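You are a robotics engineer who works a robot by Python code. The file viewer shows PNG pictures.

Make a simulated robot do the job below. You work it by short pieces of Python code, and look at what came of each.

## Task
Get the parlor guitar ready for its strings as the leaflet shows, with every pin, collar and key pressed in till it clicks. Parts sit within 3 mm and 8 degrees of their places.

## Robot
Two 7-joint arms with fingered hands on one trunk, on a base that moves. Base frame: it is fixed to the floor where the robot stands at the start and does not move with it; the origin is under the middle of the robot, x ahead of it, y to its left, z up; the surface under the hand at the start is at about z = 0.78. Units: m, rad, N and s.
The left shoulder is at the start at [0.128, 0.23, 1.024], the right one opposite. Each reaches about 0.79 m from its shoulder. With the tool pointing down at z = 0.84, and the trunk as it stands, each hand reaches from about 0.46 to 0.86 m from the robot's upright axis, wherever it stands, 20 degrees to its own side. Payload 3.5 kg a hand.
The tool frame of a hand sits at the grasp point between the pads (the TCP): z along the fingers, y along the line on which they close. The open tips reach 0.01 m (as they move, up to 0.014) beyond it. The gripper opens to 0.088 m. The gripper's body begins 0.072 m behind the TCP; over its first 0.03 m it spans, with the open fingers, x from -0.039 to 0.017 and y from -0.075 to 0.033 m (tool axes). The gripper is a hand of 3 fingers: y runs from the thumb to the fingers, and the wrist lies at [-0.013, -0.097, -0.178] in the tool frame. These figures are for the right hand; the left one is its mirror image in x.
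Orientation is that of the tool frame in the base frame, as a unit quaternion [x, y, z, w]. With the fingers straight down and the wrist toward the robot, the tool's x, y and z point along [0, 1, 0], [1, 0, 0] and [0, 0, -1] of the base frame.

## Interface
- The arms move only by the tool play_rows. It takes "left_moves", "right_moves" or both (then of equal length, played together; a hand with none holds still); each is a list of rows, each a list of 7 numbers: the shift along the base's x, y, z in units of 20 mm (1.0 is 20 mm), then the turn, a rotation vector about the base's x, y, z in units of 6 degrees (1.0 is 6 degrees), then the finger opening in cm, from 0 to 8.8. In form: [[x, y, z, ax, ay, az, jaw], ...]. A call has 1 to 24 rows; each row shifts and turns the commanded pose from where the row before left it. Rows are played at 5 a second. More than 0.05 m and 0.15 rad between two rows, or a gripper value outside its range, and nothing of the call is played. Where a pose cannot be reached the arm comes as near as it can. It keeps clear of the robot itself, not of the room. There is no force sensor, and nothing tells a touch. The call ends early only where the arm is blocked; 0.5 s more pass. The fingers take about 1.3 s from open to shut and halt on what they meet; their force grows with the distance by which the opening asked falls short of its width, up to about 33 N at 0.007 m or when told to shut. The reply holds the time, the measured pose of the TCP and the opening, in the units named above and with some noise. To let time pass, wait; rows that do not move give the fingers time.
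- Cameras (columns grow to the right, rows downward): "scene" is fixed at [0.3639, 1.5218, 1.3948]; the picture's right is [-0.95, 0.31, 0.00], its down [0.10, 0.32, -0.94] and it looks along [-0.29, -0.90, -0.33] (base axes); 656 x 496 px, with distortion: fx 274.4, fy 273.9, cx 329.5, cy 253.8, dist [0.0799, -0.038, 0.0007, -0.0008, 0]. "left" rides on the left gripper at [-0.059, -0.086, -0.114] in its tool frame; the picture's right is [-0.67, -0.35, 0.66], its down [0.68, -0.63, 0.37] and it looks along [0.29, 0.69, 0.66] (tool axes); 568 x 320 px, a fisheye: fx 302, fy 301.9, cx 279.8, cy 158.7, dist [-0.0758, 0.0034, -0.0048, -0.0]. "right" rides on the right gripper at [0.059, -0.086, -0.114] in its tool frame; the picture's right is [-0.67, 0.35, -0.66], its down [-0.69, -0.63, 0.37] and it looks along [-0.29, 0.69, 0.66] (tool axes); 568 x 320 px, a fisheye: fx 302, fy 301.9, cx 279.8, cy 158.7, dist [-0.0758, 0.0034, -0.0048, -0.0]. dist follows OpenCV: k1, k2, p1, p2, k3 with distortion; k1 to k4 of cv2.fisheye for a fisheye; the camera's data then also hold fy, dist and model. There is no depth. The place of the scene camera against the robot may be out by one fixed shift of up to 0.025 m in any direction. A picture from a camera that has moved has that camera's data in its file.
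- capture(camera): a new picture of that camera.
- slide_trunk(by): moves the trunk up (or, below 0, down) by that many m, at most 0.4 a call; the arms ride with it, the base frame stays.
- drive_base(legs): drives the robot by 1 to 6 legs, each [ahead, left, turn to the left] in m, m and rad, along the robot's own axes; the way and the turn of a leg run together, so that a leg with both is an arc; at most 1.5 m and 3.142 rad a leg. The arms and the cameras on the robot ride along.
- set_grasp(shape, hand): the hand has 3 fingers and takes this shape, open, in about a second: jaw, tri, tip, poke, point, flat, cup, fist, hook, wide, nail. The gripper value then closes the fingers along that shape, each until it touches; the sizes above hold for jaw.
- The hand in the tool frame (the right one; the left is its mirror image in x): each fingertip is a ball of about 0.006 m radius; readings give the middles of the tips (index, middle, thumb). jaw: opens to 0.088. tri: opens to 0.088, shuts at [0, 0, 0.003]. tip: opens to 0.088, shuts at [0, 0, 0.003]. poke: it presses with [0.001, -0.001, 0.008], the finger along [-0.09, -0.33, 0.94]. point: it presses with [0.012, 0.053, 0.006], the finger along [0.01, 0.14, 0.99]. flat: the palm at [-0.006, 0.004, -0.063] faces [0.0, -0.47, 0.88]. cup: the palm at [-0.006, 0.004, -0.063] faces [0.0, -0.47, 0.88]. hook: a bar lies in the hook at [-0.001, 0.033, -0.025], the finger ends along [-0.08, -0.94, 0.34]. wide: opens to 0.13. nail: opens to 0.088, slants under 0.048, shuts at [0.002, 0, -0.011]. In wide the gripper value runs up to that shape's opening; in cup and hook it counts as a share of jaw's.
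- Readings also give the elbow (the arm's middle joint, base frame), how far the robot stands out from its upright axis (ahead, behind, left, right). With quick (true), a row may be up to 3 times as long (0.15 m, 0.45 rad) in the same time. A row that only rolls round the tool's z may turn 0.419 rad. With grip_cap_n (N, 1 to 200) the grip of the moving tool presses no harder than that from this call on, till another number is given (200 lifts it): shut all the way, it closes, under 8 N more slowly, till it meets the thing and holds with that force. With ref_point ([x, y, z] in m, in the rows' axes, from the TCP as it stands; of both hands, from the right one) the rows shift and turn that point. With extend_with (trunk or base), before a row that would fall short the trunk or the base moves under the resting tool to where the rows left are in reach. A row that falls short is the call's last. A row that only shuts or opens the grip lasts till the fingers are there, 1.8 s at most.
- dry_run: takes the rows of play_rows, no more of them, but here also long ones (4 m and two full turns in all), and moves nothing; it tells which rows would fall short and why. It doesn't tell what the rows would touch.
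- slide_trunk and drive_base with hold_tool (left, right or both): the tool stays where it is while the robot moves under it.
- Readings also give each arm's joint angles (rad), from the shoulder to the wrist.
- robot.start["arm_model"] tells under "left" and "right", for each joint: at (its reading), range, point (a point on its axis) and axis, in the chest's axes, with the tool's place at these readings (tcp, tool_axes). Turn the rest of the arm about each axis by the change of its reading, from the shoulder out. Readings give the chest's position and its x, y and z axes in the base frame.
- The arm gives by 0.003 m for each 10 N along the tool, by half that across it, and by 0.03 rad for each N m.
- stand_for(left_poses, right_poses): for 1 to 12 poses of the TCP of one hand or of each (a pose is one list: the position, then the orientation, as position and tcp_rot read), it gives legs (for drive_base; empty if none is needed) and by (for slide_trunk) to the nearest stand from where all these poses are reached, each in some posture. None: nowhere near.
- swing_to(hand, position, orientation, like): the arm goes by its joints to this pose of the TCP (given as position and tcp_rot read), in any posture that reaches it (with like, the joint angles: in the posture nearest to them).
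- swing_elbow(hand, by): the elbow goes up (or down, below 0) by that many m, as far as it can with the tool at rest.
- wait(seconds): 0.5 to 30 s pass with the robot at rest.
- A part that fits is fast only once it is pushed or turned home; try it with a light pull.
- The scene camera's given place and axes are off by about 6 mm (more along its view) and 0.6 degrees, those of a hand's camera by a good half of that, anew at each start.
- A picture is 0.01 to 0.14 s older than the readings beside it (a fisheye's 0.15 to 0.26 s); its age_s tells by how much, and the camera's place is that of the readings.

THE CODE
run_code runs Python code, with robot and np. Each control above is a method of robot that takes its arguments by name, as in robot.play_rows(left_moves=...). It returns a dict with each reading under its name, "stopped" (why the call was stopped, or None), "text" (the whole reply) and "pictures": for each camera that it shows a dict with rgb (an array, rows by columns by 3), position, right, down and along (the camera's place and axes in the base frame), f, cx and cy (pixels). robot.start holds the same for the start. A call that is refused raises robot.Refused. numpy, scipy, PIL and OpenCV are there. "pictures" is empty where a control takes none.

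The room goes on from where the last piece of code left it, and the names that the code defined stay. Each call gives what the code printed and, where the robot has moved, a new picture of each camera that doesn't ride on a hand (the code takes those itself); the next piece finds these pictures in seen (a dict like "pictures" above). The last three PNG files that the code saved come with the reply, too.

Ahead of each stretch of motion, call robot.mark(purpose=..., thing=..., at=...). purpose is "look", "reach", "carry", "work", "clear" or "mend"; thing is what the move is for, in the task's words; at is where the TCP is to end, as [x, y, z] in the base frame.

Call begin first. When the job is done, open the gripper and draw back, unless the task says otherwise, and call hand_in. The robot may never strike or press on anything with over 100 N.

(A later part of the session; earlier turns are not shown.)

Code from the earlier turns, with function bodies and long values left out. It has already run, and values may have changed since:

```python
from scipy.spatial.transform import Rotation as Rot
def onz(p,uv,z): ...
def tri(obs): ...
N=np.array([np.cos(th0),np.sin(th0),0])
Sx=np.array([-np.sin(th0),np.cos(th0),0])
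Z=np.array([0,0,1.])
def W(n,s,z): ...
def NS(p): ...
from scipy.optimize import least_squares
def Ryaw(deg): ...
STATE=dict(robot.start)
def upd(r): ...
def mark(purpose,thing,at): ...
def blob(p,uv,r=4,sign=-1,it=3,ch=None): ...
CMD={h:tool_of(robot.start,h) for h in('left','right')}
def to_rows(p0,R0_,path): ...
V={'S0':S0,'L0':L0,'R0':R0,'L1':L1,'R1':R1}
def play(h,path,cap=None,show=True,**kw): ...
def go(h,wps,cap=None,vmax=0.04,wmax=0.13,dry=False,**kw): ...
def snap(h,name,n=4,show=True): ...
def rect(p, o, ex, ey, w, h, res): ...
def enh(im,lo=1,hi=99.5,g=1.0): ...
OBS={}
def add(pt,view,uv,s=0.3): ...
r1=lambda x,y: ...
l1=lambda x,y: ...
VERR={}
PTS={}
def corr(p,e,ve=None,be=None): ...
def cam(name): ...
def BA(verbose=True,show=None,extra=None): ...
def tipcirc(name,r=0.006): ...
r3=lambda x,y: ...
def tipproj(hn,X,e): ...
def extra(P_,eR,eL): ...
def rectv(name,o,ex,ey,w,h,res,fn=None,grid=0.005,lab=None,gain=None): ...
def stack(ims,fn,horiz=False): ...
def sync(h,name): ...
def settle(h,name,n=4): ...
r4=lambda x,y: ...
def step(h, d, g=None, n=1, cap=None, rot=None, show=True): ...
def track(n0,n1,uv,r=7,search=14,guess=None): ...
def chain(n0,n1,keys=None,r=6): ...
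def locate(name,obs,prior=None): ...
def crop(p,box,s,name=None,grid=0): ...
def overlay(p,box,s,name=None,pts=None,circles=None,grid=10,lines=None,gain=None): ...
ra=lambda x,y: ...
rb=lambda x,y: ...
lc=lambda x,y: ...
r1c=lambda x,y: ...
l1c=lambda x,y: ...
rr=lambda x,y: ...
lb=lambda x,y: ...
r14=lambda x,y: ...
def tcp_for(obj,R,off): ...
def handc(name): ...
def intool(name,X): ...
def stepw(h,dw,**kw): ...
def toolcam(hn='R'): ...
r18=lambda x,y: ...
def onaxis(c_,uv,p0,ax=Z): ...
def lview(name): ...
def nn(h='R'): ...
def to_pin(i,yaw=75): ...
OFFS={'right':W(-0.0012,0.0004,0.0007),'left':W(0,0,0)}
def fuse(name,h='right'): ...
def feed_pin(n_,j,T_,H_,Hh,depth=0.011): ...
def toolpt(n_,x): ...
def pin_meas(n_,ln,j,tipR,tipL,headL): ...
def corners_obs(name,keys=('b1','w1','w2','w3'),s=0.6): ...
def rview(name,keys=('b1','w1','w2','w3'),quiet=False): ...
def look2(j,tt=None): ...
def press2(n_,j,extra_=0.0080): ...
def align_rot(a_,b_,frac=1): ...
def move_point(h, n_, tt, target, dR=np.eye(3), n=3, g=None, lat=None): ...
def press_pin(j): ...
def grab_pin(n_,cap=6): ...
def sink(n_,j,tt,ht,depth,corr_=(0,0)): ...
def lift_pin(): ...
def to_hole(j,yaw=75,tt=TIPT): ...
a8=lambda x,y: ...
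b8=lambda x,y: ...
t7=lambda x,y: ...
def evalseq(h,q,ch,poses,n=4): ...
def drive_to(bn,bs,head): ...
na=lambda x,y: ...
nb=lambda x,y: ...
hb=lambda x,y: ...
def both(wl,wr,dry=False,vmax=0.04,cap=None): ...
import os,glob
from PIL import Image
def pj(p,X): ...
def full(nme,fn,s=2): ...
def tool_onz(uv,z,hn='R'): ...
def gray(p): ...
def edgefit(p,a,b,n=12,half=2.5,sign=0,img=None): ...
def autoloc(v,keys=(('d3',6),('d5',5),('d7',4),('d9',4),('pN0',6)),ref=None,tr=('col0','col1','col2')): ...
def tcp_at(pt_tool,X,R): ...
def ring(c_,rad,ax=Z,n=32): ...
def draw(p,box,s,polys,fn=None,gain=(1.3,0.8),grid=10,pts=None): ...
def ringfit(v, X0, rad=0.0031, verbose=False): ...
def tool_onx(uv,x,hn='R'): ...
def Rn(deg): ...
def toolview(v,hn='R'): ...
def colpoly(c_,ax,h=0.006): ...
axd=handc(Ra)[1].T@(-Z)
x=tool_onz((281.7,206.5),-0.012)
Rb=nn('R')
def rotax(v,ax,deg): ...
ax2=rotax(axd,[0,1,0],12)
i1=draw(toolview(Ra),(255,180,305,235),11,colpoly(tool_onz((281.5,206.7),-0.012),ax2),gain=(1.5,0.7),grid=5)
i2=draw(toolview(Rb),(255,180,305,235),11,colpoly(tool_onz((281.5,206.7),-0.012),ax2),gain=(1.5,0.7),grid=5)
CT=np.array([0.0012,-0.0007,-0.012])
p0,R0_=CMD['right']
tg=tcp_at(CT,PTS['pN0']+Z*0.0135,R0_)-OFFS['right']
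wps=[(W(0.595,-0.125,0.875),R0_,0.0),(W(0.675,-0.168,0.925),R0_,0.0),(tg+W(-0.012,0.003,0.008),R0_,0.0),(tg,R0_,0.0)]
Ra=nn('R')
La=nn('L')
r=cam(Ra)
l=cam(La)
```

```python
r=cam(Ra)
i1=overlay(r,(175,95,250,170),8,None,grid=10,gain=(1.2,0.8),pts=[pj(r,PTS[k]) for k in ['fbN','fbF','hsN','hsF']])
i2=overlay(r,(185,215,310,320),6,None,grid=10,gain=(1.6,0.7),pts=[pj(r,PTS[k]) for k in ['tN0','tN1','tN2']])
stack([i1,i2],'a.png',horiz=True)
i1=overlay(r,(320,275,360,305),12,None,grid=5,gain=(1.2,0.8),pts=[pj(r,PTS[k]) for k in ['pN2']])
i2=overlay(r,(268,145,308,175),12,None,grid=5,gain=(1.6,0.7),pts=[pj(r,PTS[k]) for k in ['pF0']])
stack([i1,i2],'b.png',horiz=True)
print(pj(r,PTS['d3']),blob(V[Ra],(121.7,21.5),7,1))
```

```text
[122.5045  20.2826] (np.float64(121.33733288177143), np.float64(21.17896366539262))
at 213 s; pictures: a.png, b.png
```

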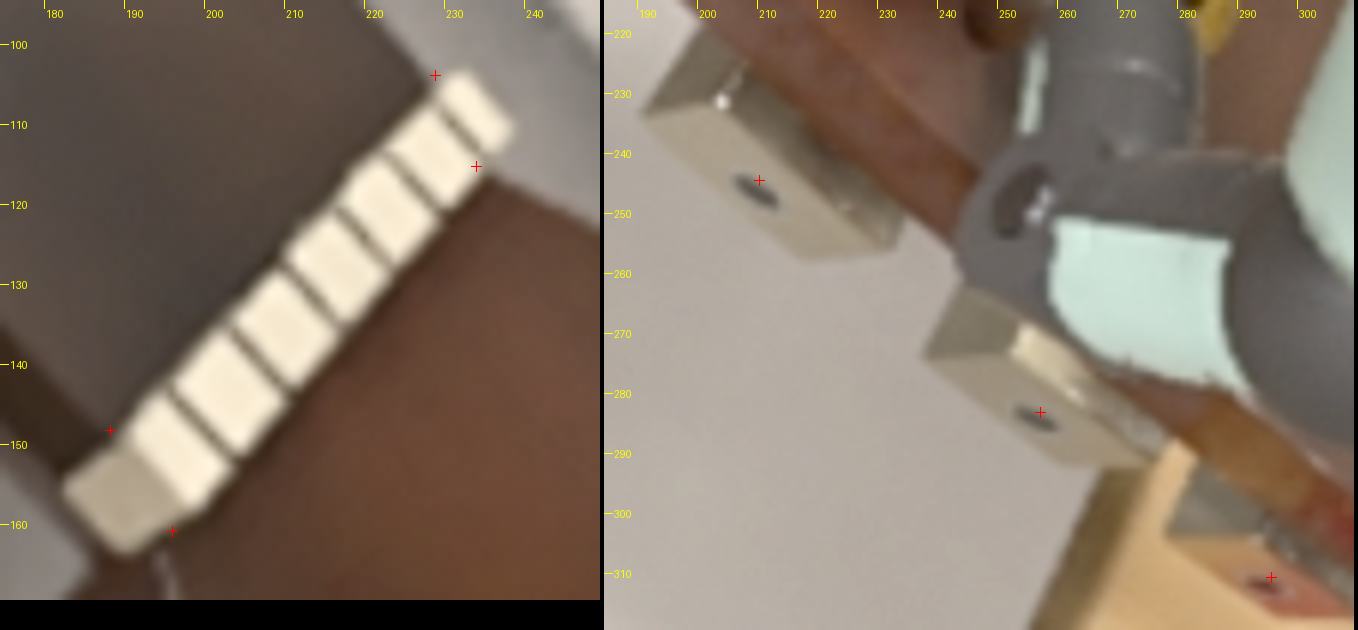

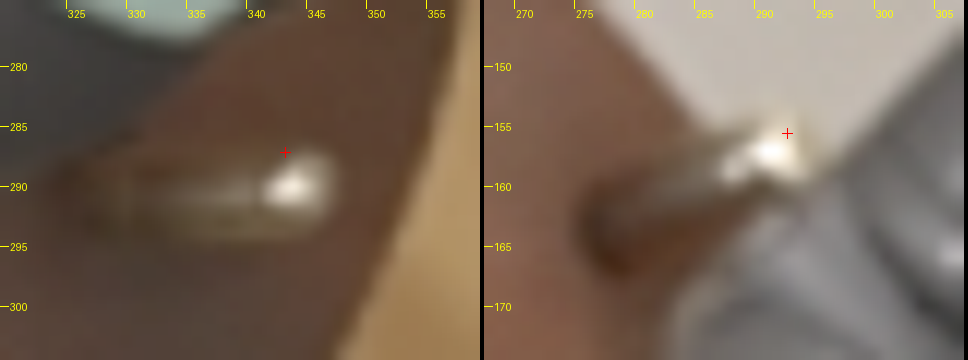

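```python
for k,uv in dict(tN0=(209.8,246.4),tN1=(256.5,284),tN2=(294.3,312),d3=(121.34,21.18),pN2=(343.8,290.3),pF0=(291.8,157.2)).items(): add(k,Ra,uv,0.4)
gR=[(199.8,147.5),(207,139.7),(213.6,132),(220.2,124.6),(226.4,117.4),(232.3,110.4)]
gL=[(420.7,103.2),(414.3,105.9),(408,108.5),(401.5,111.2),(395.3,113.7),(388.8,116.3)]
for i in range(6):
    add('g%d'%i,Ra,gR[i],0.4); add('g%d'%i,'L106',gL[i],0.5)
for i,uv in enumerate([(238.5,195),(247.9,204.2),(257.1,213)]): add('g%d'%i,'R103',uv,0.4)
def lmarks(v,ref='L106'):
    for k,uv in [('d3',(403.3,194.3)),('d5',(393.5,269.7))]: add(k,v,blob(V[v],uv,7,1),0.25)
    if v!=ref:
        t_=track(ref,v,(405,110),14,3,(405,110)); d=t_[0]-np.array([405,110]); 
        if t_[1]>0.9:
            for i in (0,2,5): add('g%d'%i,v,np.array(gL[i])+d,0.5)
        return np.round(d,2),round(t_[1],2)
lmarks('L106'); print(lmarks(La))
for k,uv in dict(pN0=(418.3,65),pN1=(415.5,43.5),pN2=(412.7,26.8),pF0=(382.2,82.3),pF1=(383,60.8),pF2=(383.3,42.3)).items():
    add(k,'L106',track('L94','L106',uv,4,3,uv)[0],0.6)
BA(verbose=False,show=False,extra=extra)
r=cam(Ra); l=cam(La); tp,tR=handc(Ra); print(NS(tp),NS(CMD['right'][0]),np.round(VERR[Ra]*1000,2),np.round(VERR[La]*1000,2))
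for k in ['pN0','pN1','pN2','pF0','pF1','pF2','tN0','tN1','tN2','g0','g5']: print(k,np.round(NS(PTS[k]),4))
def axis_of(a,b): 
    v=-Z+N*a+Sx*b; return v/np.linalg.norm(v)
def curve_d(p,pts3,uvs):
    c_=pj(p,pts3); out=[]
    for u in np.array(uvs,float):
        a=c_[:-1];b=c_[1:]; t=np.clip(((u-a)*(b-a)).sum(1)/((b-a)**2).sum(1),0,1); d=np.linalg.norm(a+t[:,None]*(b-a)-u,axis=1); out.append(d.min())
    return out
def colfit(obs,x0,h=0.0062):
    def f(x):
        c_=x[:3]*1e-3+x0; ax=axis_of(x[3],x[4]); res=[]
        for p,kind,uvs in obs:
            if kind=='c': res+=list((pj(p,c_)-np.array(uvs))*2)
            if kind=='top': res+=curve_d(p,ring(c_+ax*0.0003,0.0069,ax,64),uvs)
            if kind=='bore': res+=curve_d(p,ring(c_,0.0033,ax,64),uvs)
            if kind=='bot': res+=curve_d(p,ring(c_+ax*h,0.0069,ax,64),uvs)
        return np.array(res)
    s=least_squares(f,[0,0,0,0,0.2],diff_step=None,x_scale=[1,1,1,.1,.1]); x=s.x
    return x[:3]*1e-3+x0,axis_of(x[3],x[4]),np.round(s.fun,1)
X0,e=tri([(r,(281.3,209)),(l,(412,55.5))]); print(NS(X0),e)
Cc,ax,res=colfit([(r,'c',(281.3,209.2)),(l,'c',(412,55.5)),(r,'top',[(290.3,212),(285.5,224),(278,195.5),(273.3,205)]),(r,'bore',[(277.5,207),(285,211),(282.5,216.3)]),(r,'bot',[(260.7,210),(263,201.7)]),(l,'bot',[(420.3,60.5),(416.5,64.8),(412.5,66)]),(l,'top',[(413,51.5),(407.5,58)])],X0)
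print('centre',np.round(NS(Cc),4),'axis',np.round(NS(ax),3),res,'tool',np.round(intool(Ra,Cc)*1000,1))
def postpoly(k): return [(ring(PTS[k]-Z*0.0128,0.0025),(255,255,0)),(ring(PTS[k]-Z*0.001,0.0025),(255,255,0))]
i1=draw(r,(240,185,300,235),11,colpoly(Cc,ax,0.0062)+postpoly('pN0'),gain=(1.5,0.7),grid=5)
i2=draw(l,(398,43,433,80),15,colpoly(Cc,ax,0.0062)+postpoly('pN0'),gain=(1.5,0.7),grid=5)
stack([i1,i2],'a.png',horiz=True)
```

```text
(array([0.02, 0.04]), 1.0)
[ 0.733  -0.1848  0.9167] [ 0.7346 -0.1852  0.9169] [ 1.04 -0.08  0.14 -0.73 -0.08  0.26] [ 0.49  1.49 -0.24  0.13 -0.14  0.17]
pN0 [ 0.7321 -0.1836  0.9153]
pN1 [ 0.7318 -0.2246  0.9151]
pN2 [ 0.7314 -0.2655  0.9154]
pF0 [ 0.7784 -0.1837  0.915 ]
pF1 [ 0.7779 -0.2251  0.915 ]
pF2 [ 0.778  -0.2659  0.9153]
tN0 [ 0.7139 -0.183   0.8797]
tN1 [ 0.714  -0.2238  0.8799]
tN2 [ 0.7142 -0.2653  0.8791]
g0 [ 0.7369 -0.1378  0.9084]
g5 [ 0.7719 -0.1377  0.909 ]
[ 0.7316 -0.1838  0.928 ] [array([-0.3,  0.2]), array([-0.2, -0.1])]
centre [ 0.7319 -0.1843  0.9276] axis [-0.121  0.074 -0.99 ] [-0.2  0.5 -0.5  0.2  1.2  1.2  0.6  1.6  0.5  0.3  0.3  1.6  0.9  0.7  1.1  0.9  0.2  0.4] tool [ -0.3  -1.1 -10.9]
at 213 s; pictures: a.png
```

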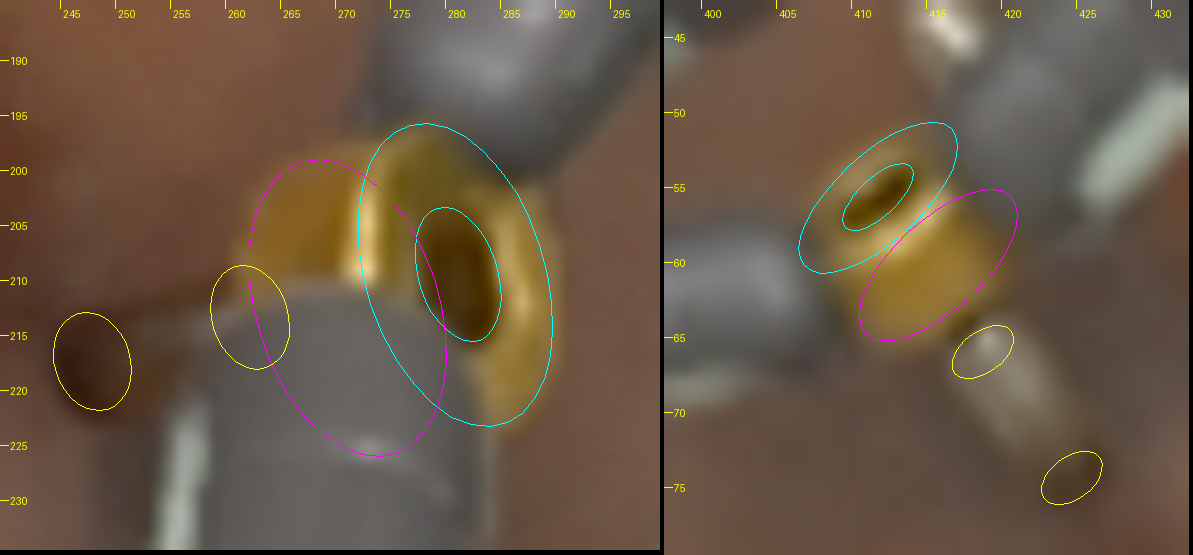

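```python
def sil_poly(p,c_,ax,h,R=0.007,fil=0.001):
    from scipy.spatial import ConvexHull
    pts=[]
    for a in np.linspace(0,np.pi/2,4):
        pts.append(ring(c_+ax*(fil-fil*np.cos(a)),R-fil+fil*np.sin(a),ax,48)); pts.append(ring(c_+ax*(h-fil+fil*np.cos(a)),R-fil+fil*np.sin(a),ax,48))
    P3=np.vstack(pts); uv=pj(p,P3); hv=ConvexHull(uv).vertices; return P3[np.r_[hv,hv[0]]]
def sdist(p,P3,uvs):
    c_=pj(p,P3).astype(np.float64); out=[]
    cen=c_.mean(0)
    for u in np.array(uvs,float):
        a=c_[:-1];b=c_[1:]; t=np.clip(((u-a)*(b-a)).sum(1)/((b-a)**2).sum(1),0,1); q=a+t[:,None]*(b-a); d=np.linalg.norm(q-u,axis=1); i=d.argmin()
        out.append(d[i]*np.sign(np.linalg.norm(u-cen)-np.linalg.norm(q[i]-cen)))
    return out
def colfit2(obs,x0,hfix=None):
    def f(x):
        c_=x[:3]*1e-3+x0; ax=axis_of(x[3],x[4]); res=[(x[5]-(hfix or 6.5))*(0.3 if hfix is None else 10),(x[6]-3.2)*2,(x[7]-7)*3]
        for p,kind,uvs in obs:
            if kind=='c': res+=list((pj(p,c_+ax*0.0003)-np.array(uvs))*2)
            if kind=='sil': res+=sdist(p,sil_poly(p,c_,ax,x[5]*1e-3,x[7]*1e-3),uvs)
            if kind=='bore': res+=sdist(p,ring(c_+ax*0.0003,x[6]*1e-3,ax,64),uvs)
        return np.array(res)
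    s=least_squares(f,[0,0,0,0,0.1,6.5,3.2,7],x_scale=[1,1,1,.1,.1,1,1,1],diff_step=None); x=s.x
    return x[:3]*1e-3+x0,axis_of(x[3],x[4]),x[5:],np.round(s.fun,1)
# on the tray (R111): check the model
r1=cam('R111'); 
print(colfit2([(r1,'c',(280.3,205.4)),(r1,'sil',[(261,207),(263.5,216),(270,221),(278,221.3),(286,218),(290.5,210),(288.5,199),(283,192.7),(277,191.5)]),(r1,'bore',[(275.8,204),(284.9,207),(279,199.3),(281.5,211.5)])],onz(r1,(280.3,205.4),0.8038)[0])[1:])
ob=[(r,'c',(281.3,209.3)),(l,'c',(412,55.6)),(r,'sil',[(290.3,212),(289.3,204),(288.5,220),(285.5,224),(278,195.5),(272,197.3),(266,199),(262.5,203),(260.7,209.5)]),(r,'bore',[(277.5,207),(285,211),(282.5,216.3)]),(l,'sil',[(420.3,60.5),(417.5,63.7),(413.5,66),(410,63.5),(413,51.3),(409,54),(407.5,57.5)]),(l,'bore',[(409.2,57.3),(414.6,53.5),(411.2,54.4),(412.8,56.7)])]
Cc,ax,dims,res=colfit2(ob,X0)
print('centre',np.round(NS(Cc),4),'axis',np.round(NS(ax),3),dims,res,'tool',np.round(intool(Ra,Cc)*1000,1))
i1=draw(r,(240,185,300,235),11,[sil_poly(r,Cc,ax,dims[0]*1e-3,dims[2]*1e-3),ring(Cc,dims[1]*1e-3,ax)]+postpoly('pN0'),gain=(1.5,0.7),grid=5)
i2=draw(l,(398,43,433,80),15,[sil_poly(l,Cc,ax,dims[0]*1e-3,dims[2]*1e-3),ring(Cc,dims[1]*1e-3,ax)]+postpoly('pN0'),gain=(1.5,0.7),grid=5)
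stack([i1,i2],'a.png',horiz=True)
print('bottom',NS(Cc+ax*dims[0]*1e-3))
```

```text
(array([ 0.0525, -0.0404, -0.9978]), array([7.0616, 3.0044, 7.032 ]), array([ 0.2, -0.4,  0.1,  0.1,  0. , -0.3,  0.3, -0. ,  0.3, -0.3,  0. ,  0.1,  0.2, -0.2, -0.2, -0.1, -0. , -0.1]))
centre [ 0.7318 -0.1843  0.9281] axis [-0.06   0.057 -0.997] [7.7355 3.1908 7.1959] [ 0.4 -0.   0.6  0.   0.5 -0.4 -0.2  0.1  1.  -0.1  0.7  0.2 -0.2  0.1 -0.2  0.3 -0.4 -0.5  0.4 -0.3 -0.1  0.4 -0.5 -0.1 -0.1 -0.9  0.1  0.4 -0.2  0.1] tool [ -0.3  -1.2 -11.4]
bottom [ 0.7313 -0.1839  0.9203]
at 213 s; pictures: a.png
```

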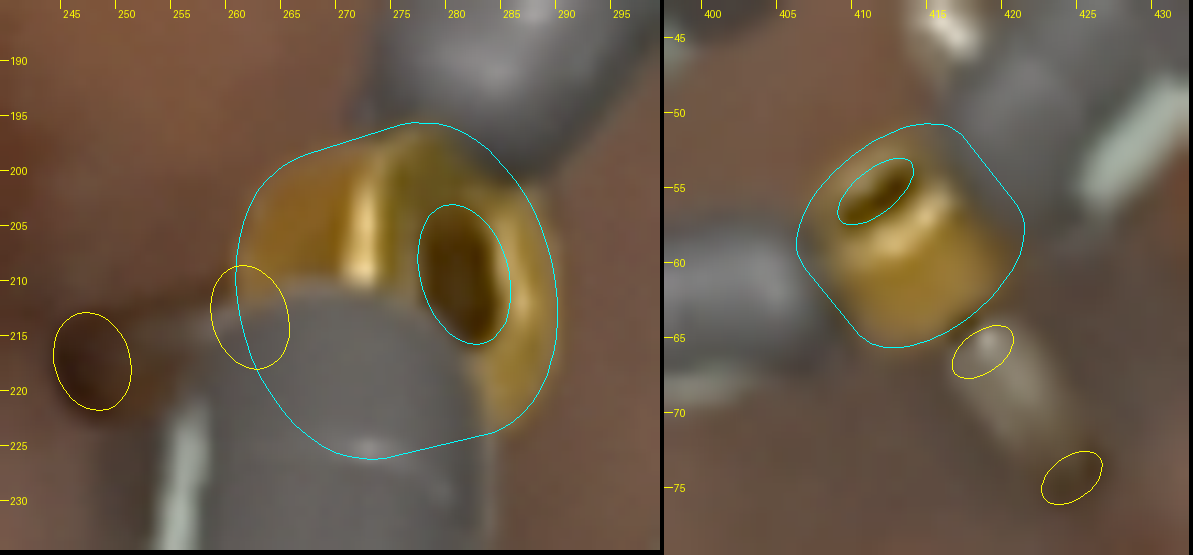

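```python
def move_about(h,v,Xw,target,dR,path_f,g):
    # Xw: world point riding with the tool (view v); rows bring it to target with extra turn dR
    tp,tR=handc(v); p0,R0_=CMD[h]; off=Xw-tp; rv=Rot.from_matrix(dR).as_rotvec(); path=[]
    for fl,fz in path_f:
        Rf=Rot.from_rotvec(rv*fl).as_matrix(); d=(target-Xw)*np.array([fl,fl,fz])
        path.append((p0+d+off-Rf@off,Rf@R0_,g))
    return path
ax_est=axis_of(-0.08,0.09)
dR=Rot.from_rotvec(np.cross(ax_est,-Z)/np.linalg.norm(np.cross(ax_est,-Z))*np.arccos(ax_est@-Z)).as_matrix()
bot=W(0.7313,-0.1838,0.9207); tgt=W(0.7319,-0.1837,0.9125)
path=move_about('right',Ra,bot,tgt,dR,[(0.6,0.1),(1,0.25),(1,0.3),(1,0.65),(1,1)],0.0)
play('right',path)
Ra=nn('R'); settle('right',Ra); La=nn('L'); snap('left',La)
print(STATE['right_opening'],STATE['right_fingertips'],lmarks(La))
VERR[La]=VERR['L116']+np.r_[V['L116']['position']-V[La]['position'],0,0,0]
r=cam(Ra); l=cam(La)
i1=draw(r,(245,185,305,235),11,postpoly('pN0'),gain=(1.5,0.7),grid=5)
i2=draw(l,(400,48,440,85),15,postpoly('pN0'),gain=(1.5,0.7),grid=5)
stack([i1,i2],'a.png',horiz=True)
```

```text
t 214.7 rows 5 pos [ 0.7337 -0.1861  0.9077] open 0.009 q [1.761, 1.093, -1.124, 1.723, 1.517, -1.719, 1.511] elb [ 0.45 -0.4   1.04]
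R117 hand [ 0.7352 -0.1857  0.9085] -cmd mm [-0.32 -0.26 -0.51] rot mrad [-3.5  3.1  4.4]
L118 hand [0.7649 0.0009 0.9921] -cmd mm [-0.06 -4.09  2.08] rot mrad [-1.8  0.8  3.1]
0.009 [[0.0028, 0.009, -0.0099], [-0.0065, -0.0028, -0.0459], [0.0022, -0.0132, -0.0113]] (array([-0.05,  0.08]), 1.0)
at 215 s; pictures: scene, a.png
```

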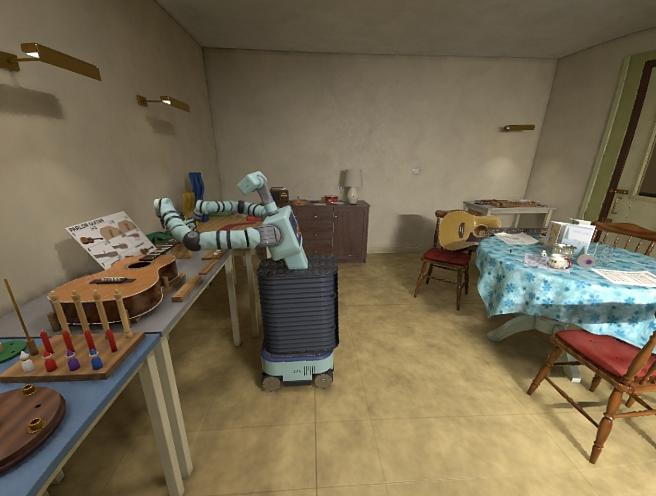

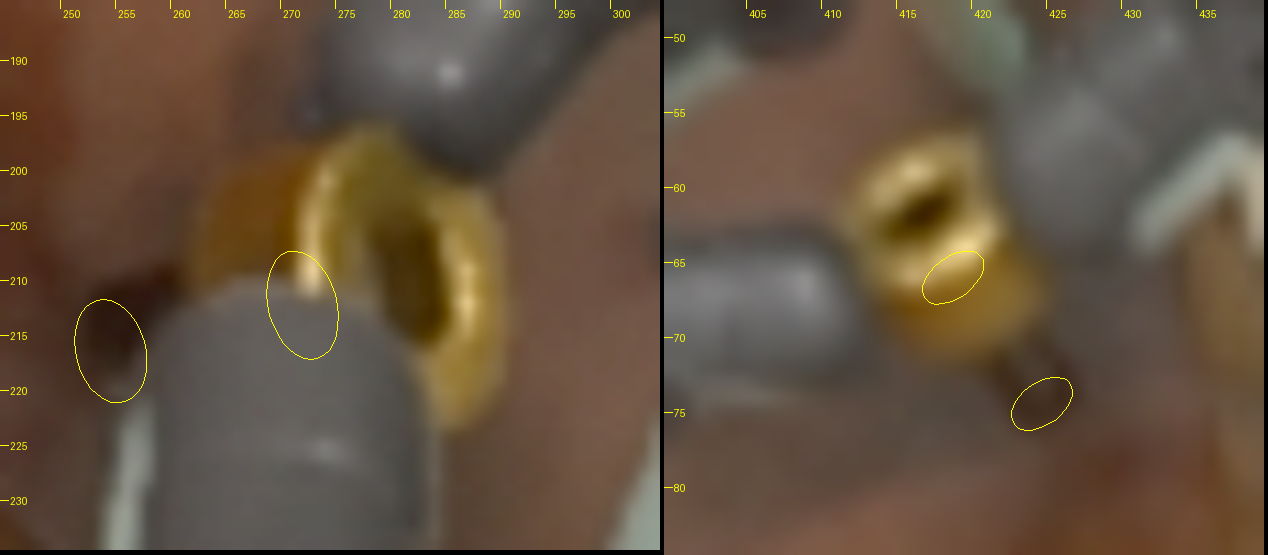

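```python
step('right',(0,0,-0.0100),n=3)
Ra=nn('R'); settle('right',Ra); La=nn('L'); snap('left',La)
print(STATE['right_opening'],STATE['right_fingertips'],lmarks(La))
def lfix(La): VERR[La]=VERR['L116']+np.r_[V['L116']['position']-V[La]['position'],0,0,0]
lfix(La)
r=cam(Ra); l=cam(La)
i1=draw(r,(245,185,305,235),11,postpoly('pN0'),gain=(1.5,0.7),grid=5)
i2=draw(l,(405,53,445,90),15,postpoly('pN0')+[ring(PTS['pN0']-Z*0.0058,0.007)],gain=(1.5,0.7),grid=5)
stack([i1,i2],'a.png',horiz=True)
```

```text
t 216.2 rows 3 pos [ 0.7334 -0.1859  0.8971] open 0.009 q [1.745, 1.087, -1.127, 1.728, 1.494, -1.707, 1.518] elb [ 0.45 -0.4   1.04]
R119 hand [ 0.7343 -0.1859  0.8998] -cmd mm [-1.3  -0.46  0.88] rot mrad [-3.2  3.   3.2]
L120 hand [0.7649 0.0008 0.9921] -cmd mm [-0.14 -4.2   2.06] rot mrad [-1.7  0.8  3.2]
0.009 [[0.0016, 0.0089, -0.0097], [-0.0065, -0.0028, -0.0459], [0.0022, -0.0134, -0.0121]] (array([-0.  ,  0.15]), 0.99)
at 217 s; pictures: scene, a.png
```

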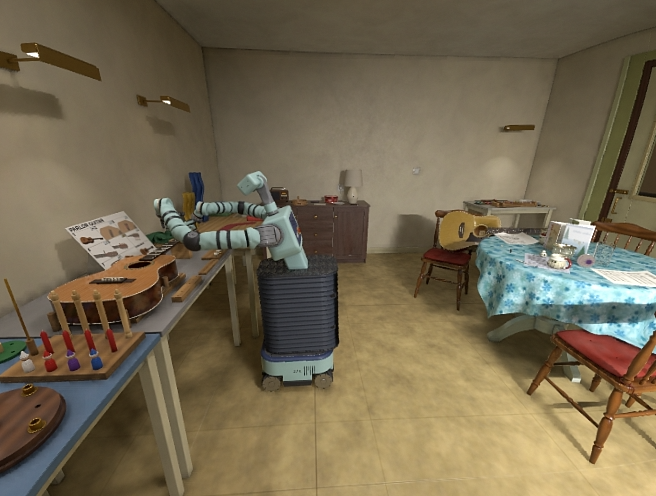

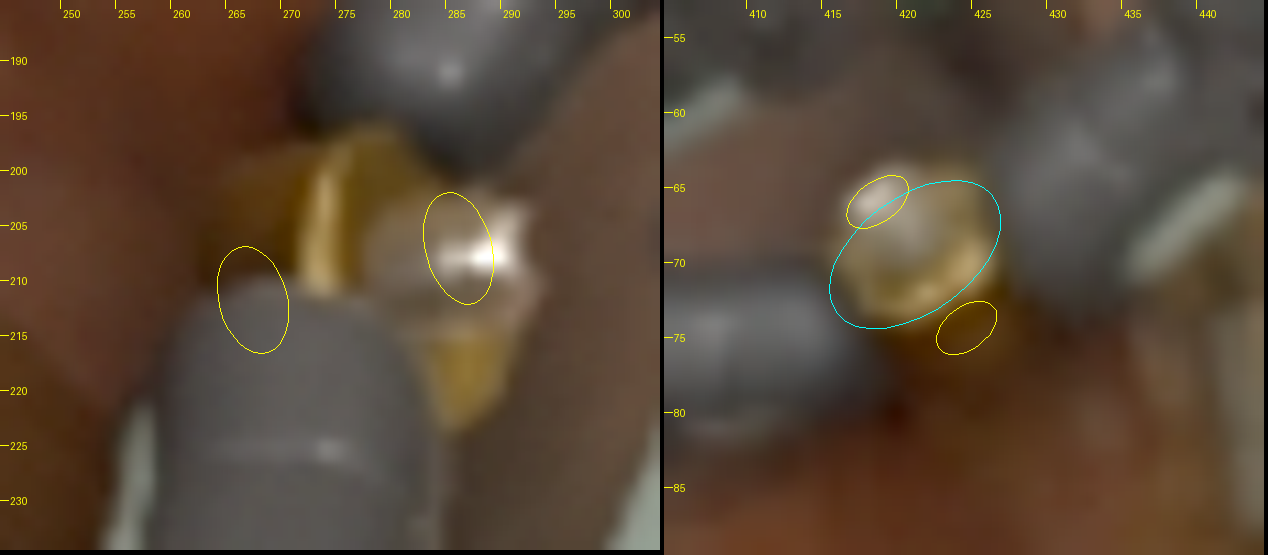

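```python
Rp0,Lp0=Ra,La
mark('work','collar',CMD['right'][0]-Z*0.003)
step('right',(0,0,-0.003),n=2,cap=15)
Ra=nn('R'); settle('right',Ra); La=nn('L'); snap('left',La)
print(STATE['right_opening'],STATE['right_fingertips'],lmarks(La)); lfix(La)
r=cam(Ra); l=cam(La)
i1=draw(r,(245,185,305,235),11,postpoly('pN0'),gain=(1.5,0.7),grid=5)
i2=draw(l,(405,53,445,90),15,postpoly('pN0')+[ring(PTS['pN0']-Z*0.0058,0.007)],gain=(1.5,0.7),grid=5)
stack([i1,i2],'a.png',horiz=True)
```

```text
t 217.5 rows 2 pos [ 0.7344 -0.1864  0.8973] open 0.0093 q [1.74, 1.087, -1.127, 1.726, 1.489, -1.702, 1.515] elb [ 0.45 -0.4   1.04]
R121 hand [ 0.7342 -0.1873  0.8981] -cmd mm [-1.35 -1.94  2.08] rot mrad [-1.   2.2  1.8]
L122 hand [0.7656 0.0026 0.9916] -cmd mm [ 0.6  -2.41  1.57] rot mrad [-0.6  0.1  4. ]
0.0085 [[0.0034, 0.0087, -0.0093], [-0.0068, -0.0021, -0.0488], [0.0017, -0.0119, -0.0116]] (array([-0.21,  0.26]), 0.99)
at 218 s; pictures: scene, a.png
```

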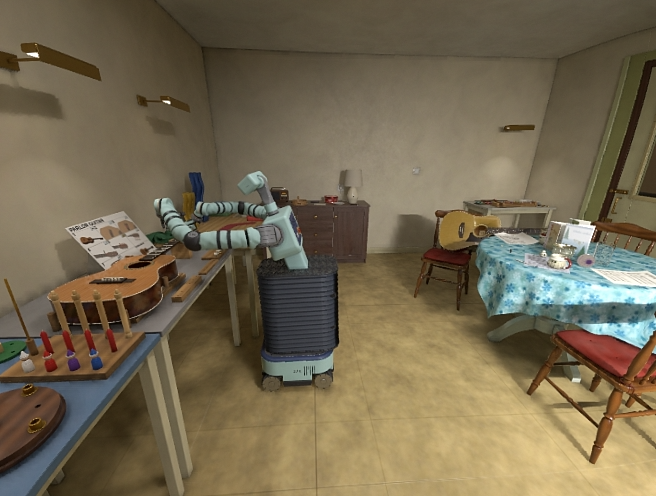

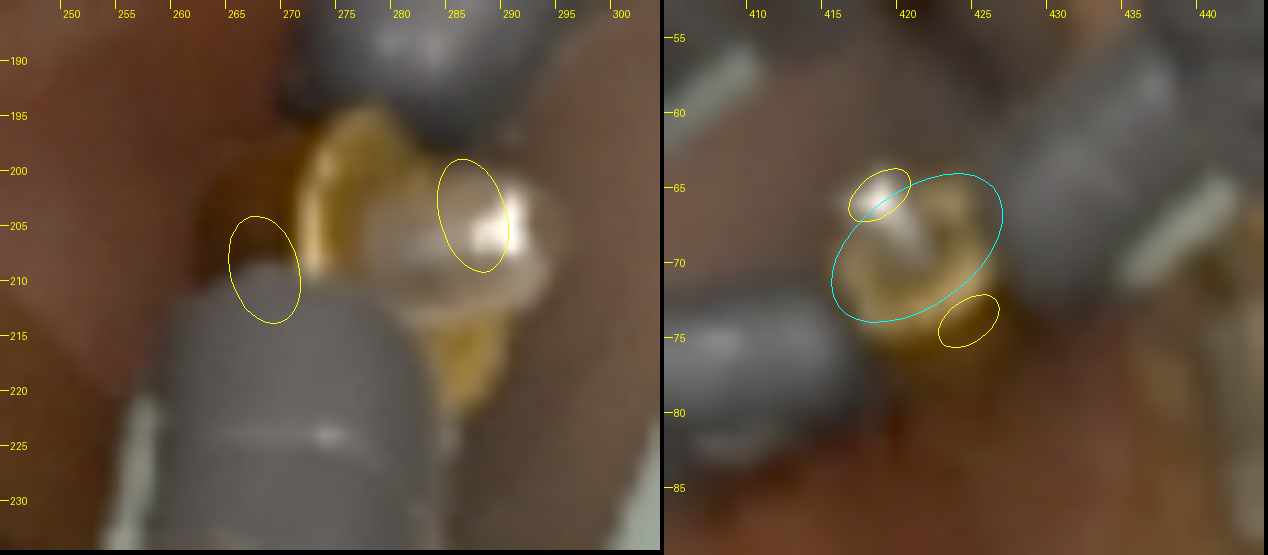

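```python
def lfix(La,ref='L116'):
    V[La]=dict(V[ref],rgb=V[La]['rgb']); VERR[La]=VERR[ref].copy()
    for k in list(OBS.keys()) if isinstance(OBS,dict) else []:
        pass
print(type(OBS), list(OBS.items())[-2:] if isinstance(OBS,dict) else OBS[-2:])
Rp1,Lp1=Ra,La
step('right',(0,0,0.006),n=3,cap=5)
Ra=nn('R'); settle('right',Ra); La=nn('L'); snap('left',La)
print(STATE['right_opening'],STATE['right_fingertips'])
def lcam(v,ref='L116'): return dict(cam(ref),rgb=V[v]['rgb'])
r=cam(Ra); l=lcam(La)
i1=draw(r,(245,185,305,235),11,postpoly('pN0'),gain=(1.5,0.7),grid=5)
i2=draw(l,(405,53,445,90),15,postpoly('pN0')+[ring(PTS['pN0']-Z*0.0065,0.007)],gain=(1.5,0.7),grid=5)
stack([i1,i2],'a.png',horiz=True)
```

```text
<class 'dict'> [('g4', {'R115': (226.4, 117.4, 0.4), 'L106': (395.3, 113.7, 0.5)}), ('g5', {'R115': (232.3, 110.4, 0.4), 'L106': (388.8, 116.3, 0.5), 'L116': (388.818433806187, 116.3353482559143, 0.5), 'L118': (388.7527857410881, 116.38276404669709, 0.5), 'L120': (388.79790505157763, 116.45111570084173, 0.5), 'L122': (388.586745604506, 116.5595465974789, 0.5)})]
t 218.9 rows 3 pos [ 0.7349 -0.1858  0.9008] open 0.0083 q [1.749, 1.091, -1.126, 1.728, 1.501, -1.71, 1.517] elb [ 0.45 -0.4   1.04]
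R123 hand [ 0.7328 -0.186   0.9001] -cmd mm [-2.73 -0.6  -1.87] rot mrad [-3.   5.4  5.2]
L124 hand [0.7661 0.0021 0.992 ] -cmd mm [ 1.15 -2.9   1.99] rot mrad [-0.5 -0.   2.8]
0.0087 [[0.0026, 0.0093, -0.0104], [-0.0068, -0.0021, -0.0488], [0.0025, -0.0118, -0.011]]
at 219 s; pictures: scene, a.png
```

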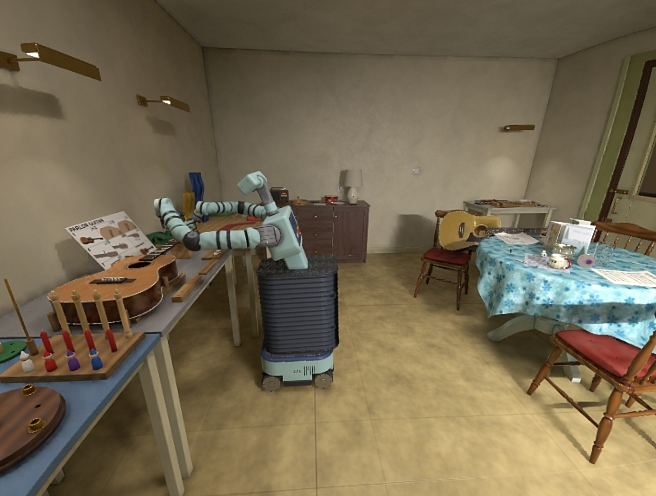

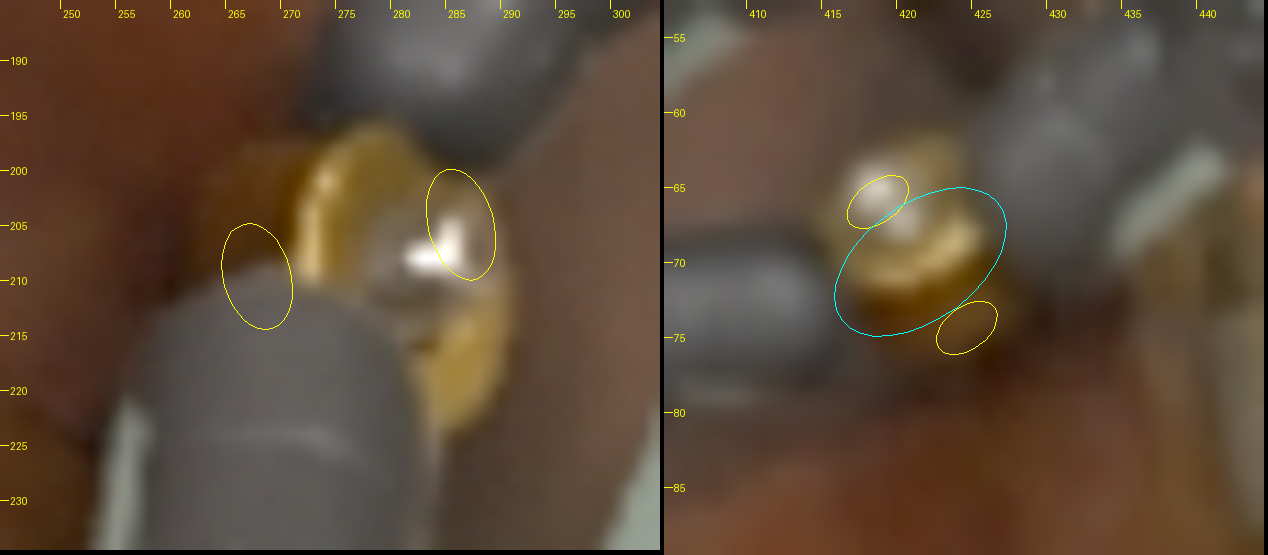

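```python
PINC=np.array([0.0023,-0.0005,-0.0114])
p0,R0_=CMD['right']
play('right',[(p0,R0_,1.8)],cap=200)
Xw=toolpt(Ra,PINC); postw=toolpt(Ra,(-0.0003,-0.0012,-0.0114))
dR=Ryaw(0)@R0_.T
tgt=postw.copy(); tgt[2]=Xw[2]+0.0055
path=move_about('right',Ra,Xw,tgt,dR,[(0.5,0.6),(1,1)],1.8)
path.append((path[-1][0],path[-1][1],0.6))
play('right',path)
Ra=nn('R'); settle('right',Ra); La=nn('L'); snap('left',La)
print(STATE['right_opening'],STATE['right_fingertips'])
r=cam(Ra); l=lcam(La)
i1=draw(r,(245,185,305,235),11,postpoly('pN0'),gain=(1.5,0.7),grid=5)
i2=draw(l,(405,53,445,90),15,postpoly('pN0')+[ring(PTS['pN0']-Z*0.0065,0.007)],gain=(1.5,0.7),grid=5)
stack([i1,i2],'a.png',horiz=True)
```

```text
t 220.7 rows 1 pos [ 0.7349 -0.1853  0.9013] open 0.0182 q [1.749, 1.089, -1.126, 1.726, 1.501, -1.712, 1.517] elb [ 0.45 -0.4   1.04]
t 222.7 rows 3 pos [ 0.7325 -0.1861  0.907 ] open 0.0068 q [1.719, 1.126, -1.061, 1.674, 1.621, -1.62, 1.442] elb [ 0.44 -0.41  1.04]
R125 hand [ 0.7325 -0.1874  0.9052] -cmd mm [-1.45 -1.19 -1.71] rot mrad [-7.4  0.8  3.3]
L126 hand [0.766  0.0019 0.9919] -cmd mm [ 1.   -3.14  1.88] rot mrad [-0.4  0.   2.8]
0.0062 [[0.003, 0.0098, -0.0099], [-0.008, -0.0023, -0.0399], [0.0026, -0.01, -0.0104]]
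at 223 s; pictures: scene, a.png
```

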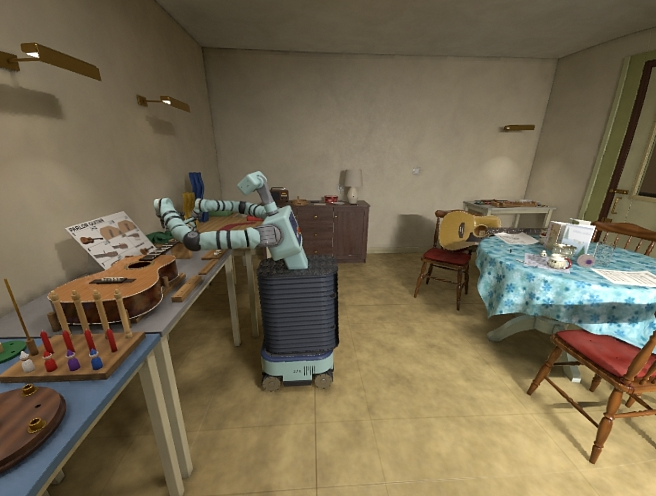

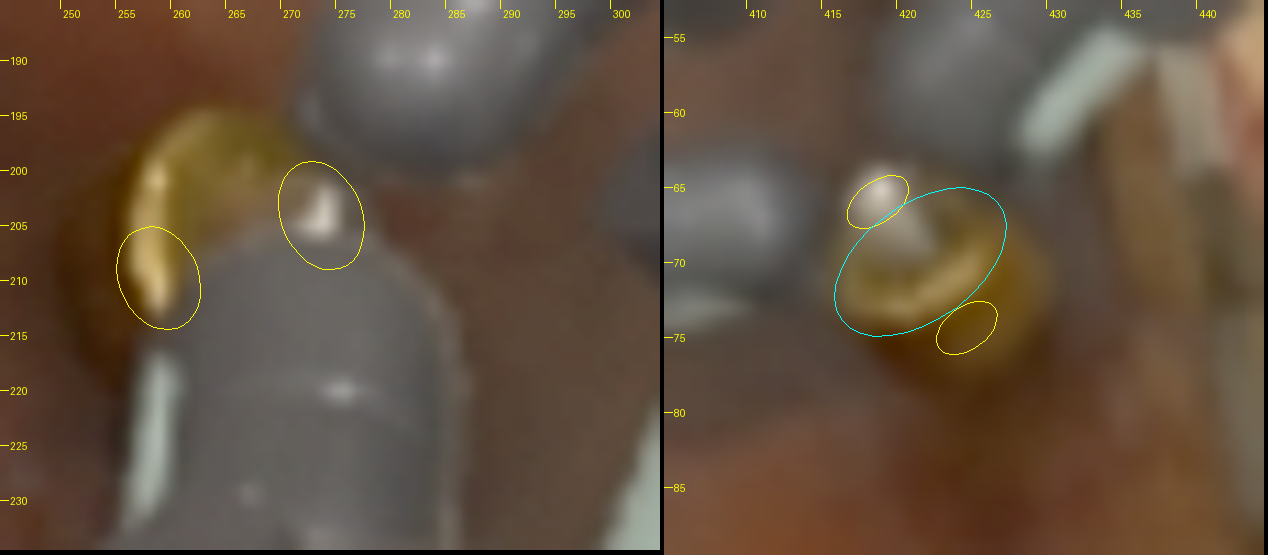

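```python
def look_c(k,ims=None,box=None):
    global Ra,La
    Ra=nn('R'); settle('right',Ra); La=nn('L'); snap('left',La,show=False)
    print(STATE['right_opening'],STATE['right_fingertips'],'z read',STATE['right_position'][2],'cmd',round(CMD['right'][0][2],4))
    r=cam(Ra); l=lcam(La); u=pj(l,PTS[k]-Z*0.006); b=(int(u[0])-16,int(u[1])-17,int(u[0])+20,int(u[1])+17)
    i1=draw(r,box or (245,185,305,235),9,[],gain=(1.5,0.7),grid=5)
    i2=draw(l,b,13,[ring(PTS[k]-Z*0.0065,0.007)],gain=(1.5,0.7),grid=5)
    return stack([i1,i2],'t.png',horiz=True) or Image.open('t.png').copy()
step('right',(0,0,-0.006),n=3)
a1=look_c('pN0')
step('right',(0,0,-0.005),n=3)
a2=look_c('pN0')
stack([a1,a2],'a.png')
```

```text
t 224.2 rows 3 pos [ 0.7331 -0.1863  0.9031] open 0.0072 q [1.71, 1.122, -1.061, 1.674, 1.607, -1.609, 1.44] elb [ 0.44 -0.41  1.04]
R127 hand [ 0.7329 -0.186   0.9033] -cmd mm [-1.05  0.2   2.45] rot mrad [-5. -5.  1.]
0.007 [[0.0027, 0.0091, -0.0115], [-0.008, -0.0023, -0.0399], [0.0025, -0.0102, -0.0113]] z read 0.9031 cmd 0.9009
t 225.8 rows 3 pos [ 0.7332 -0.1858  0.9026] open 0.0075 q [1.707, 1.121, -1.059, 1.672, 1.599, -1.604, 1.44] elb [ 0.44 -0.41  1.03]
R129 hand [ 0.7332 -0.1844  0.9031] -cmd mm [-0.77  1.77  7.23] rot mrad [-3.1 -8.4  0.1]
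0.0074 [[0.0027, 0.0091, -0.0115], [-0.008, -0.0023, -0.0399], [0.0015, -0.0099, -0.0127]] z read 0.9027 cmd 0.8959
at 226 s; pictures: scene, t.png, a.png
```

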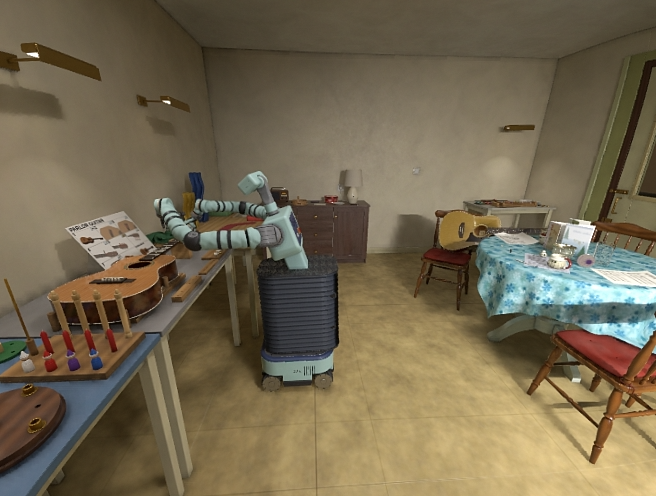

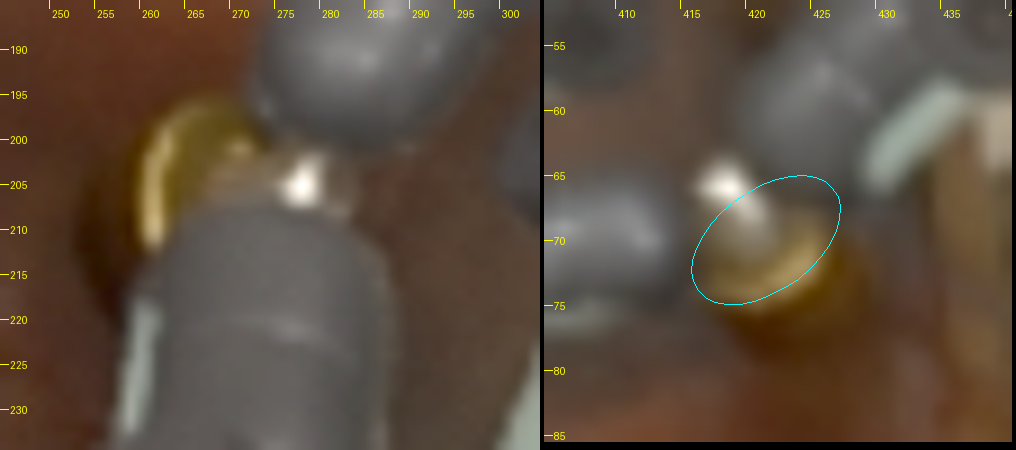

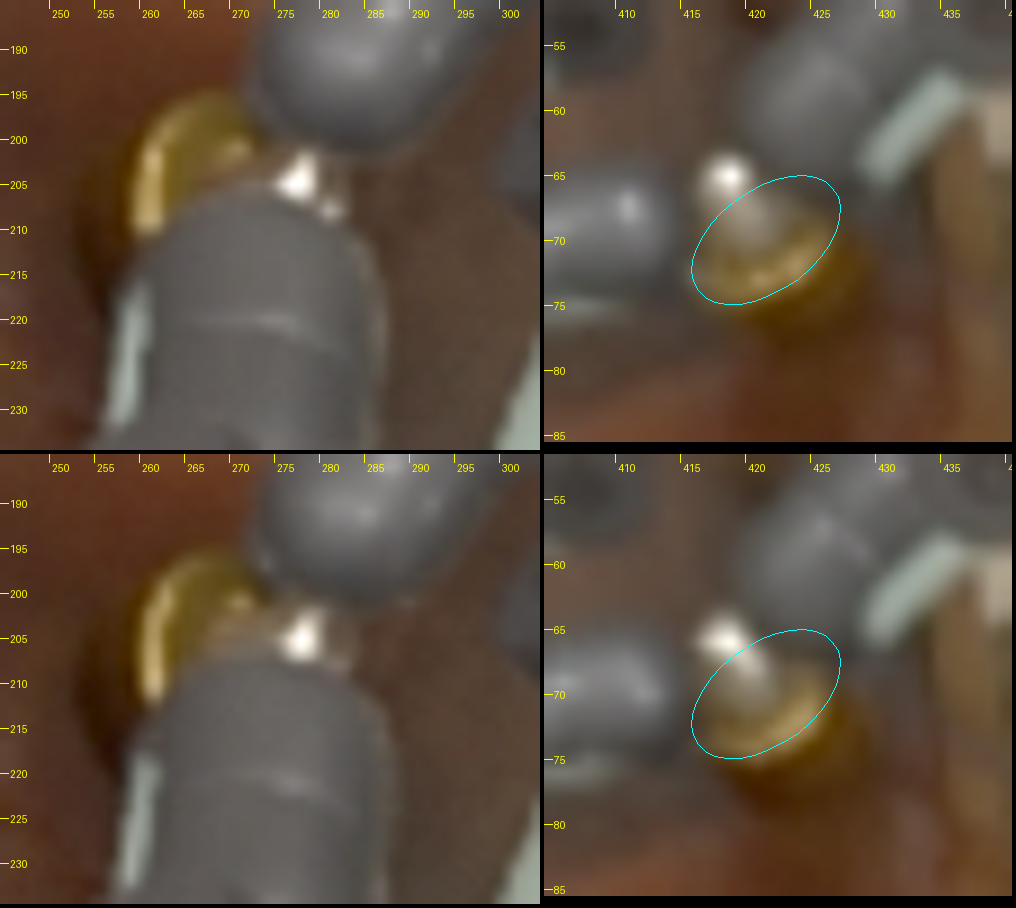

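```python
def lshift(v,ref='L126'):
    out={}
    for nm_,uv,rad in [('nut',(405,110),14),('d3',(403,194),8),('d5',(393.3,269.5),8),('rest',(459,121),10),('cloth',(461,58),10),('green',(296,128),10),('tray',(522,64),8)]:
        t_=track(ref,v,uv,rad,3,uv); out[nm_]=np.round(t_[0]-np.array(uv),2).tolist()
    return out
for v in ['L120','L122','L124','L128','L130']: print(v,lshift(v))
ims=[]
for v in ['L120','L122','L126','L128','L130']:
    ims.append(overlay(lcam(v),(412,60,434,82),12,None,grid=5,gain=(2.2,0.7)))
stack(ims,'a.png',horiz=True)
ims=[]
for v in ['R125','R127','R129']:
    ims.append(overlay(cam(v),(245,190,285,225),11,None,grid=5,gain=(3,0.6)))
stack(ims,'b.png',horiz=True)
```

```text
L120 {'nut': [-0.01, 0.06], 'd3': [-0.04, 0.08], 'd5': [-0.02, 0.02], 'rest': [0.01, 0.05], 'cloth': [0.01, -0.15], 'green': [-0.07, -0.06], 'tray': [-0.05, 0.04]}
L122 {'nut': [-0.21, 0.17], 'd3': [-0.47, 0.13], 'd5': [-0.54, -0.05], 'rest': [-0.47, 0.2], 'cloth': [-0.22, 0.0], 'green': [-0.09, 0.03], 'tray': [-0.34, 0.22]}
L124 {'nut': [0.08, -0.01], 'd3': [0.19, -0.19], 'd5': [0.24, -0.16], 'rest': [0.17, -0.1], 'cloth': [-0.04, -0.15], 'green': [-0.02, -0.12], 'tray': [-0.07, -0.0]}
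L128 {'nut': [-0.18, -0.3], 'd3': [-0.5, -0.35], 'd5': [-0.48, -0.55], 'rest': [-0.41, -0.32], 'cloth': [-0.2, -0.07], 'green': [-0.08, -0.07], 'tray': [-0.26, -0.01]}
L130 {'nut': [-0.26, 0.22], 'd3': [-0.67, -0.02], 'd5': [-0.64, -0.26], 'rest': [-0.8, 0.2], 'cloth': [-0.32, 0.19], 'green': [-0.11, 0.09], 'tray': [-0.51, 0.26]}
at 226 s; pictures: a.png, b.png
```

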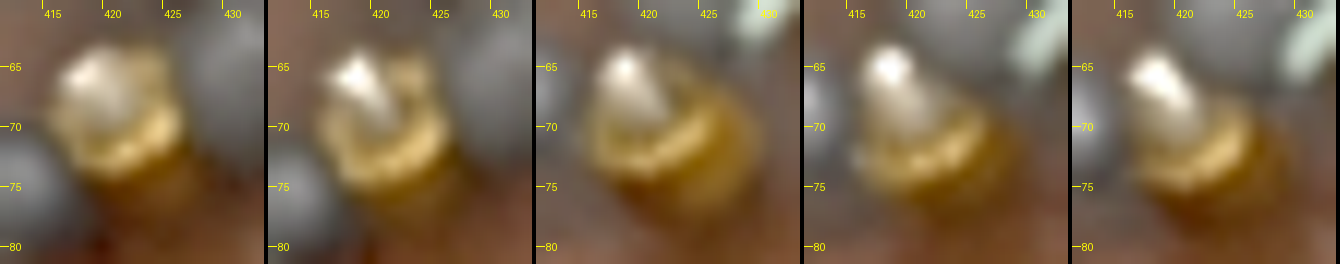

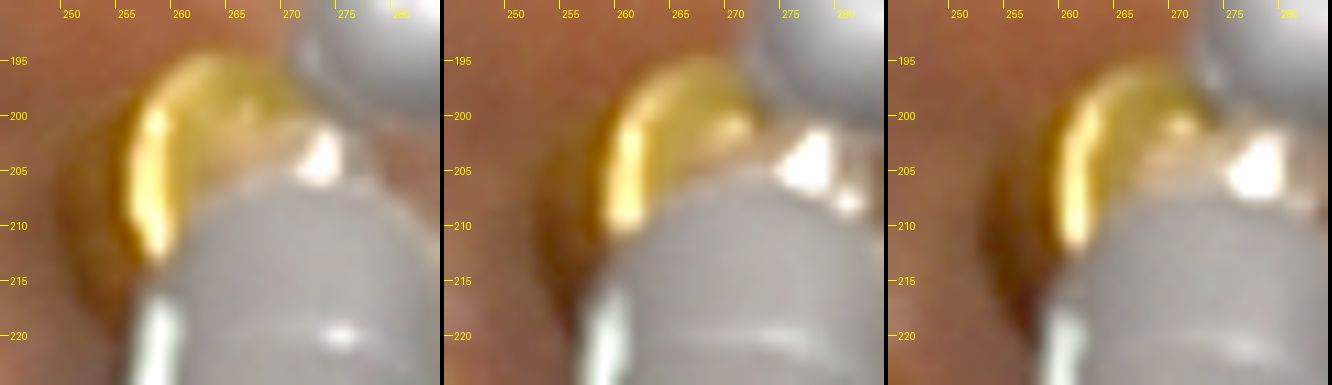

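```python
step('right',(0,0,-0.003),n=2)
a1=look_c('pN0'); Rq1,Lq1=Ra,La
step('right',(0,0,0.0125),n=3)
a2=look_c('pN0')
ims=[overlay(lcam(v),(412,60,434,82),12,None,grid=5,gain=(2.2,0.7)) for v in ['L126','L128','L130',Lq1,La]]
stack(ims,'a.png',horiz=True)
ims=[overlay(cam(v),(245,190,285,225),8,None,grid=5,gain=(3,0.6)) for v in ['R125','R129',Rq1,Ra]]
stack(ims,'b.png',horiz=True)
print(lshift(Lq1),lshift(La))
os.remove('t.png')
```

```text
t 227.1 rows 2 pos [ 0.7333 -0.1858  0.9031] open 0.0064 q [1.705, 1.121, -1.058, 1.67, 1.595, -1.599, 1.436] elb [ 0.44 -0.41  1.03]
R131 hand [ 0.7342 -0.1858  0.9041] -cmd mm [ 0.21  0.43 11.24] rot mrad [ -3.2 -13.1   1.6]
0.0063 [[0.0031, 0.0091, -0.0098], [-0.008, -0.0023, -0.0399], [0.0019, -0.0104, -0.0111]] z read 0.9032 cmd 0.8929
t 228.7 rows 3 pos [ 0.7344 -0.1869  0.9054] open 0.0039 q [1.717, 1.122, -1.059, 1.672, 1.618, -1.618, 1.44] elb [ 0.44 -0.41  1.04]
R133 hand [ 0.7325 -0.1863  0.9072] -cmd mm [-1.44 -0.13  1.86] rot mrad [-7.9 -0.9  0.8]
0.0072 [[0.0027, 0.0097, -0.0094], [-0.0077, -0.0027, -0.0383], [0.0021, -0.0105, -0.0108]] z read 0.9047 cmd 0.9054
{'nut': [-0.57, 0.61], 'd3': [-0.84, 0.16], 'd5': [-0.97, -0.26], 'rest': [-1.16, 0.52], 'cloth': [-0.39, 0.42], 'green': [-0.02, 0.17], 'tray': [-0.73, 0.5]} {'nut': [0.47, 0.77], 'd3': [0.41, 0.87], 'd5': [0.47, 0.45], 'rest': [0.17, 0.9], 'cloth': [0.13, 0.4], 'green': [0.39, 0.2], 'tray': [-0.02, 0.54]}
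at 229 s; pictures: scene, a.png, b.png
```

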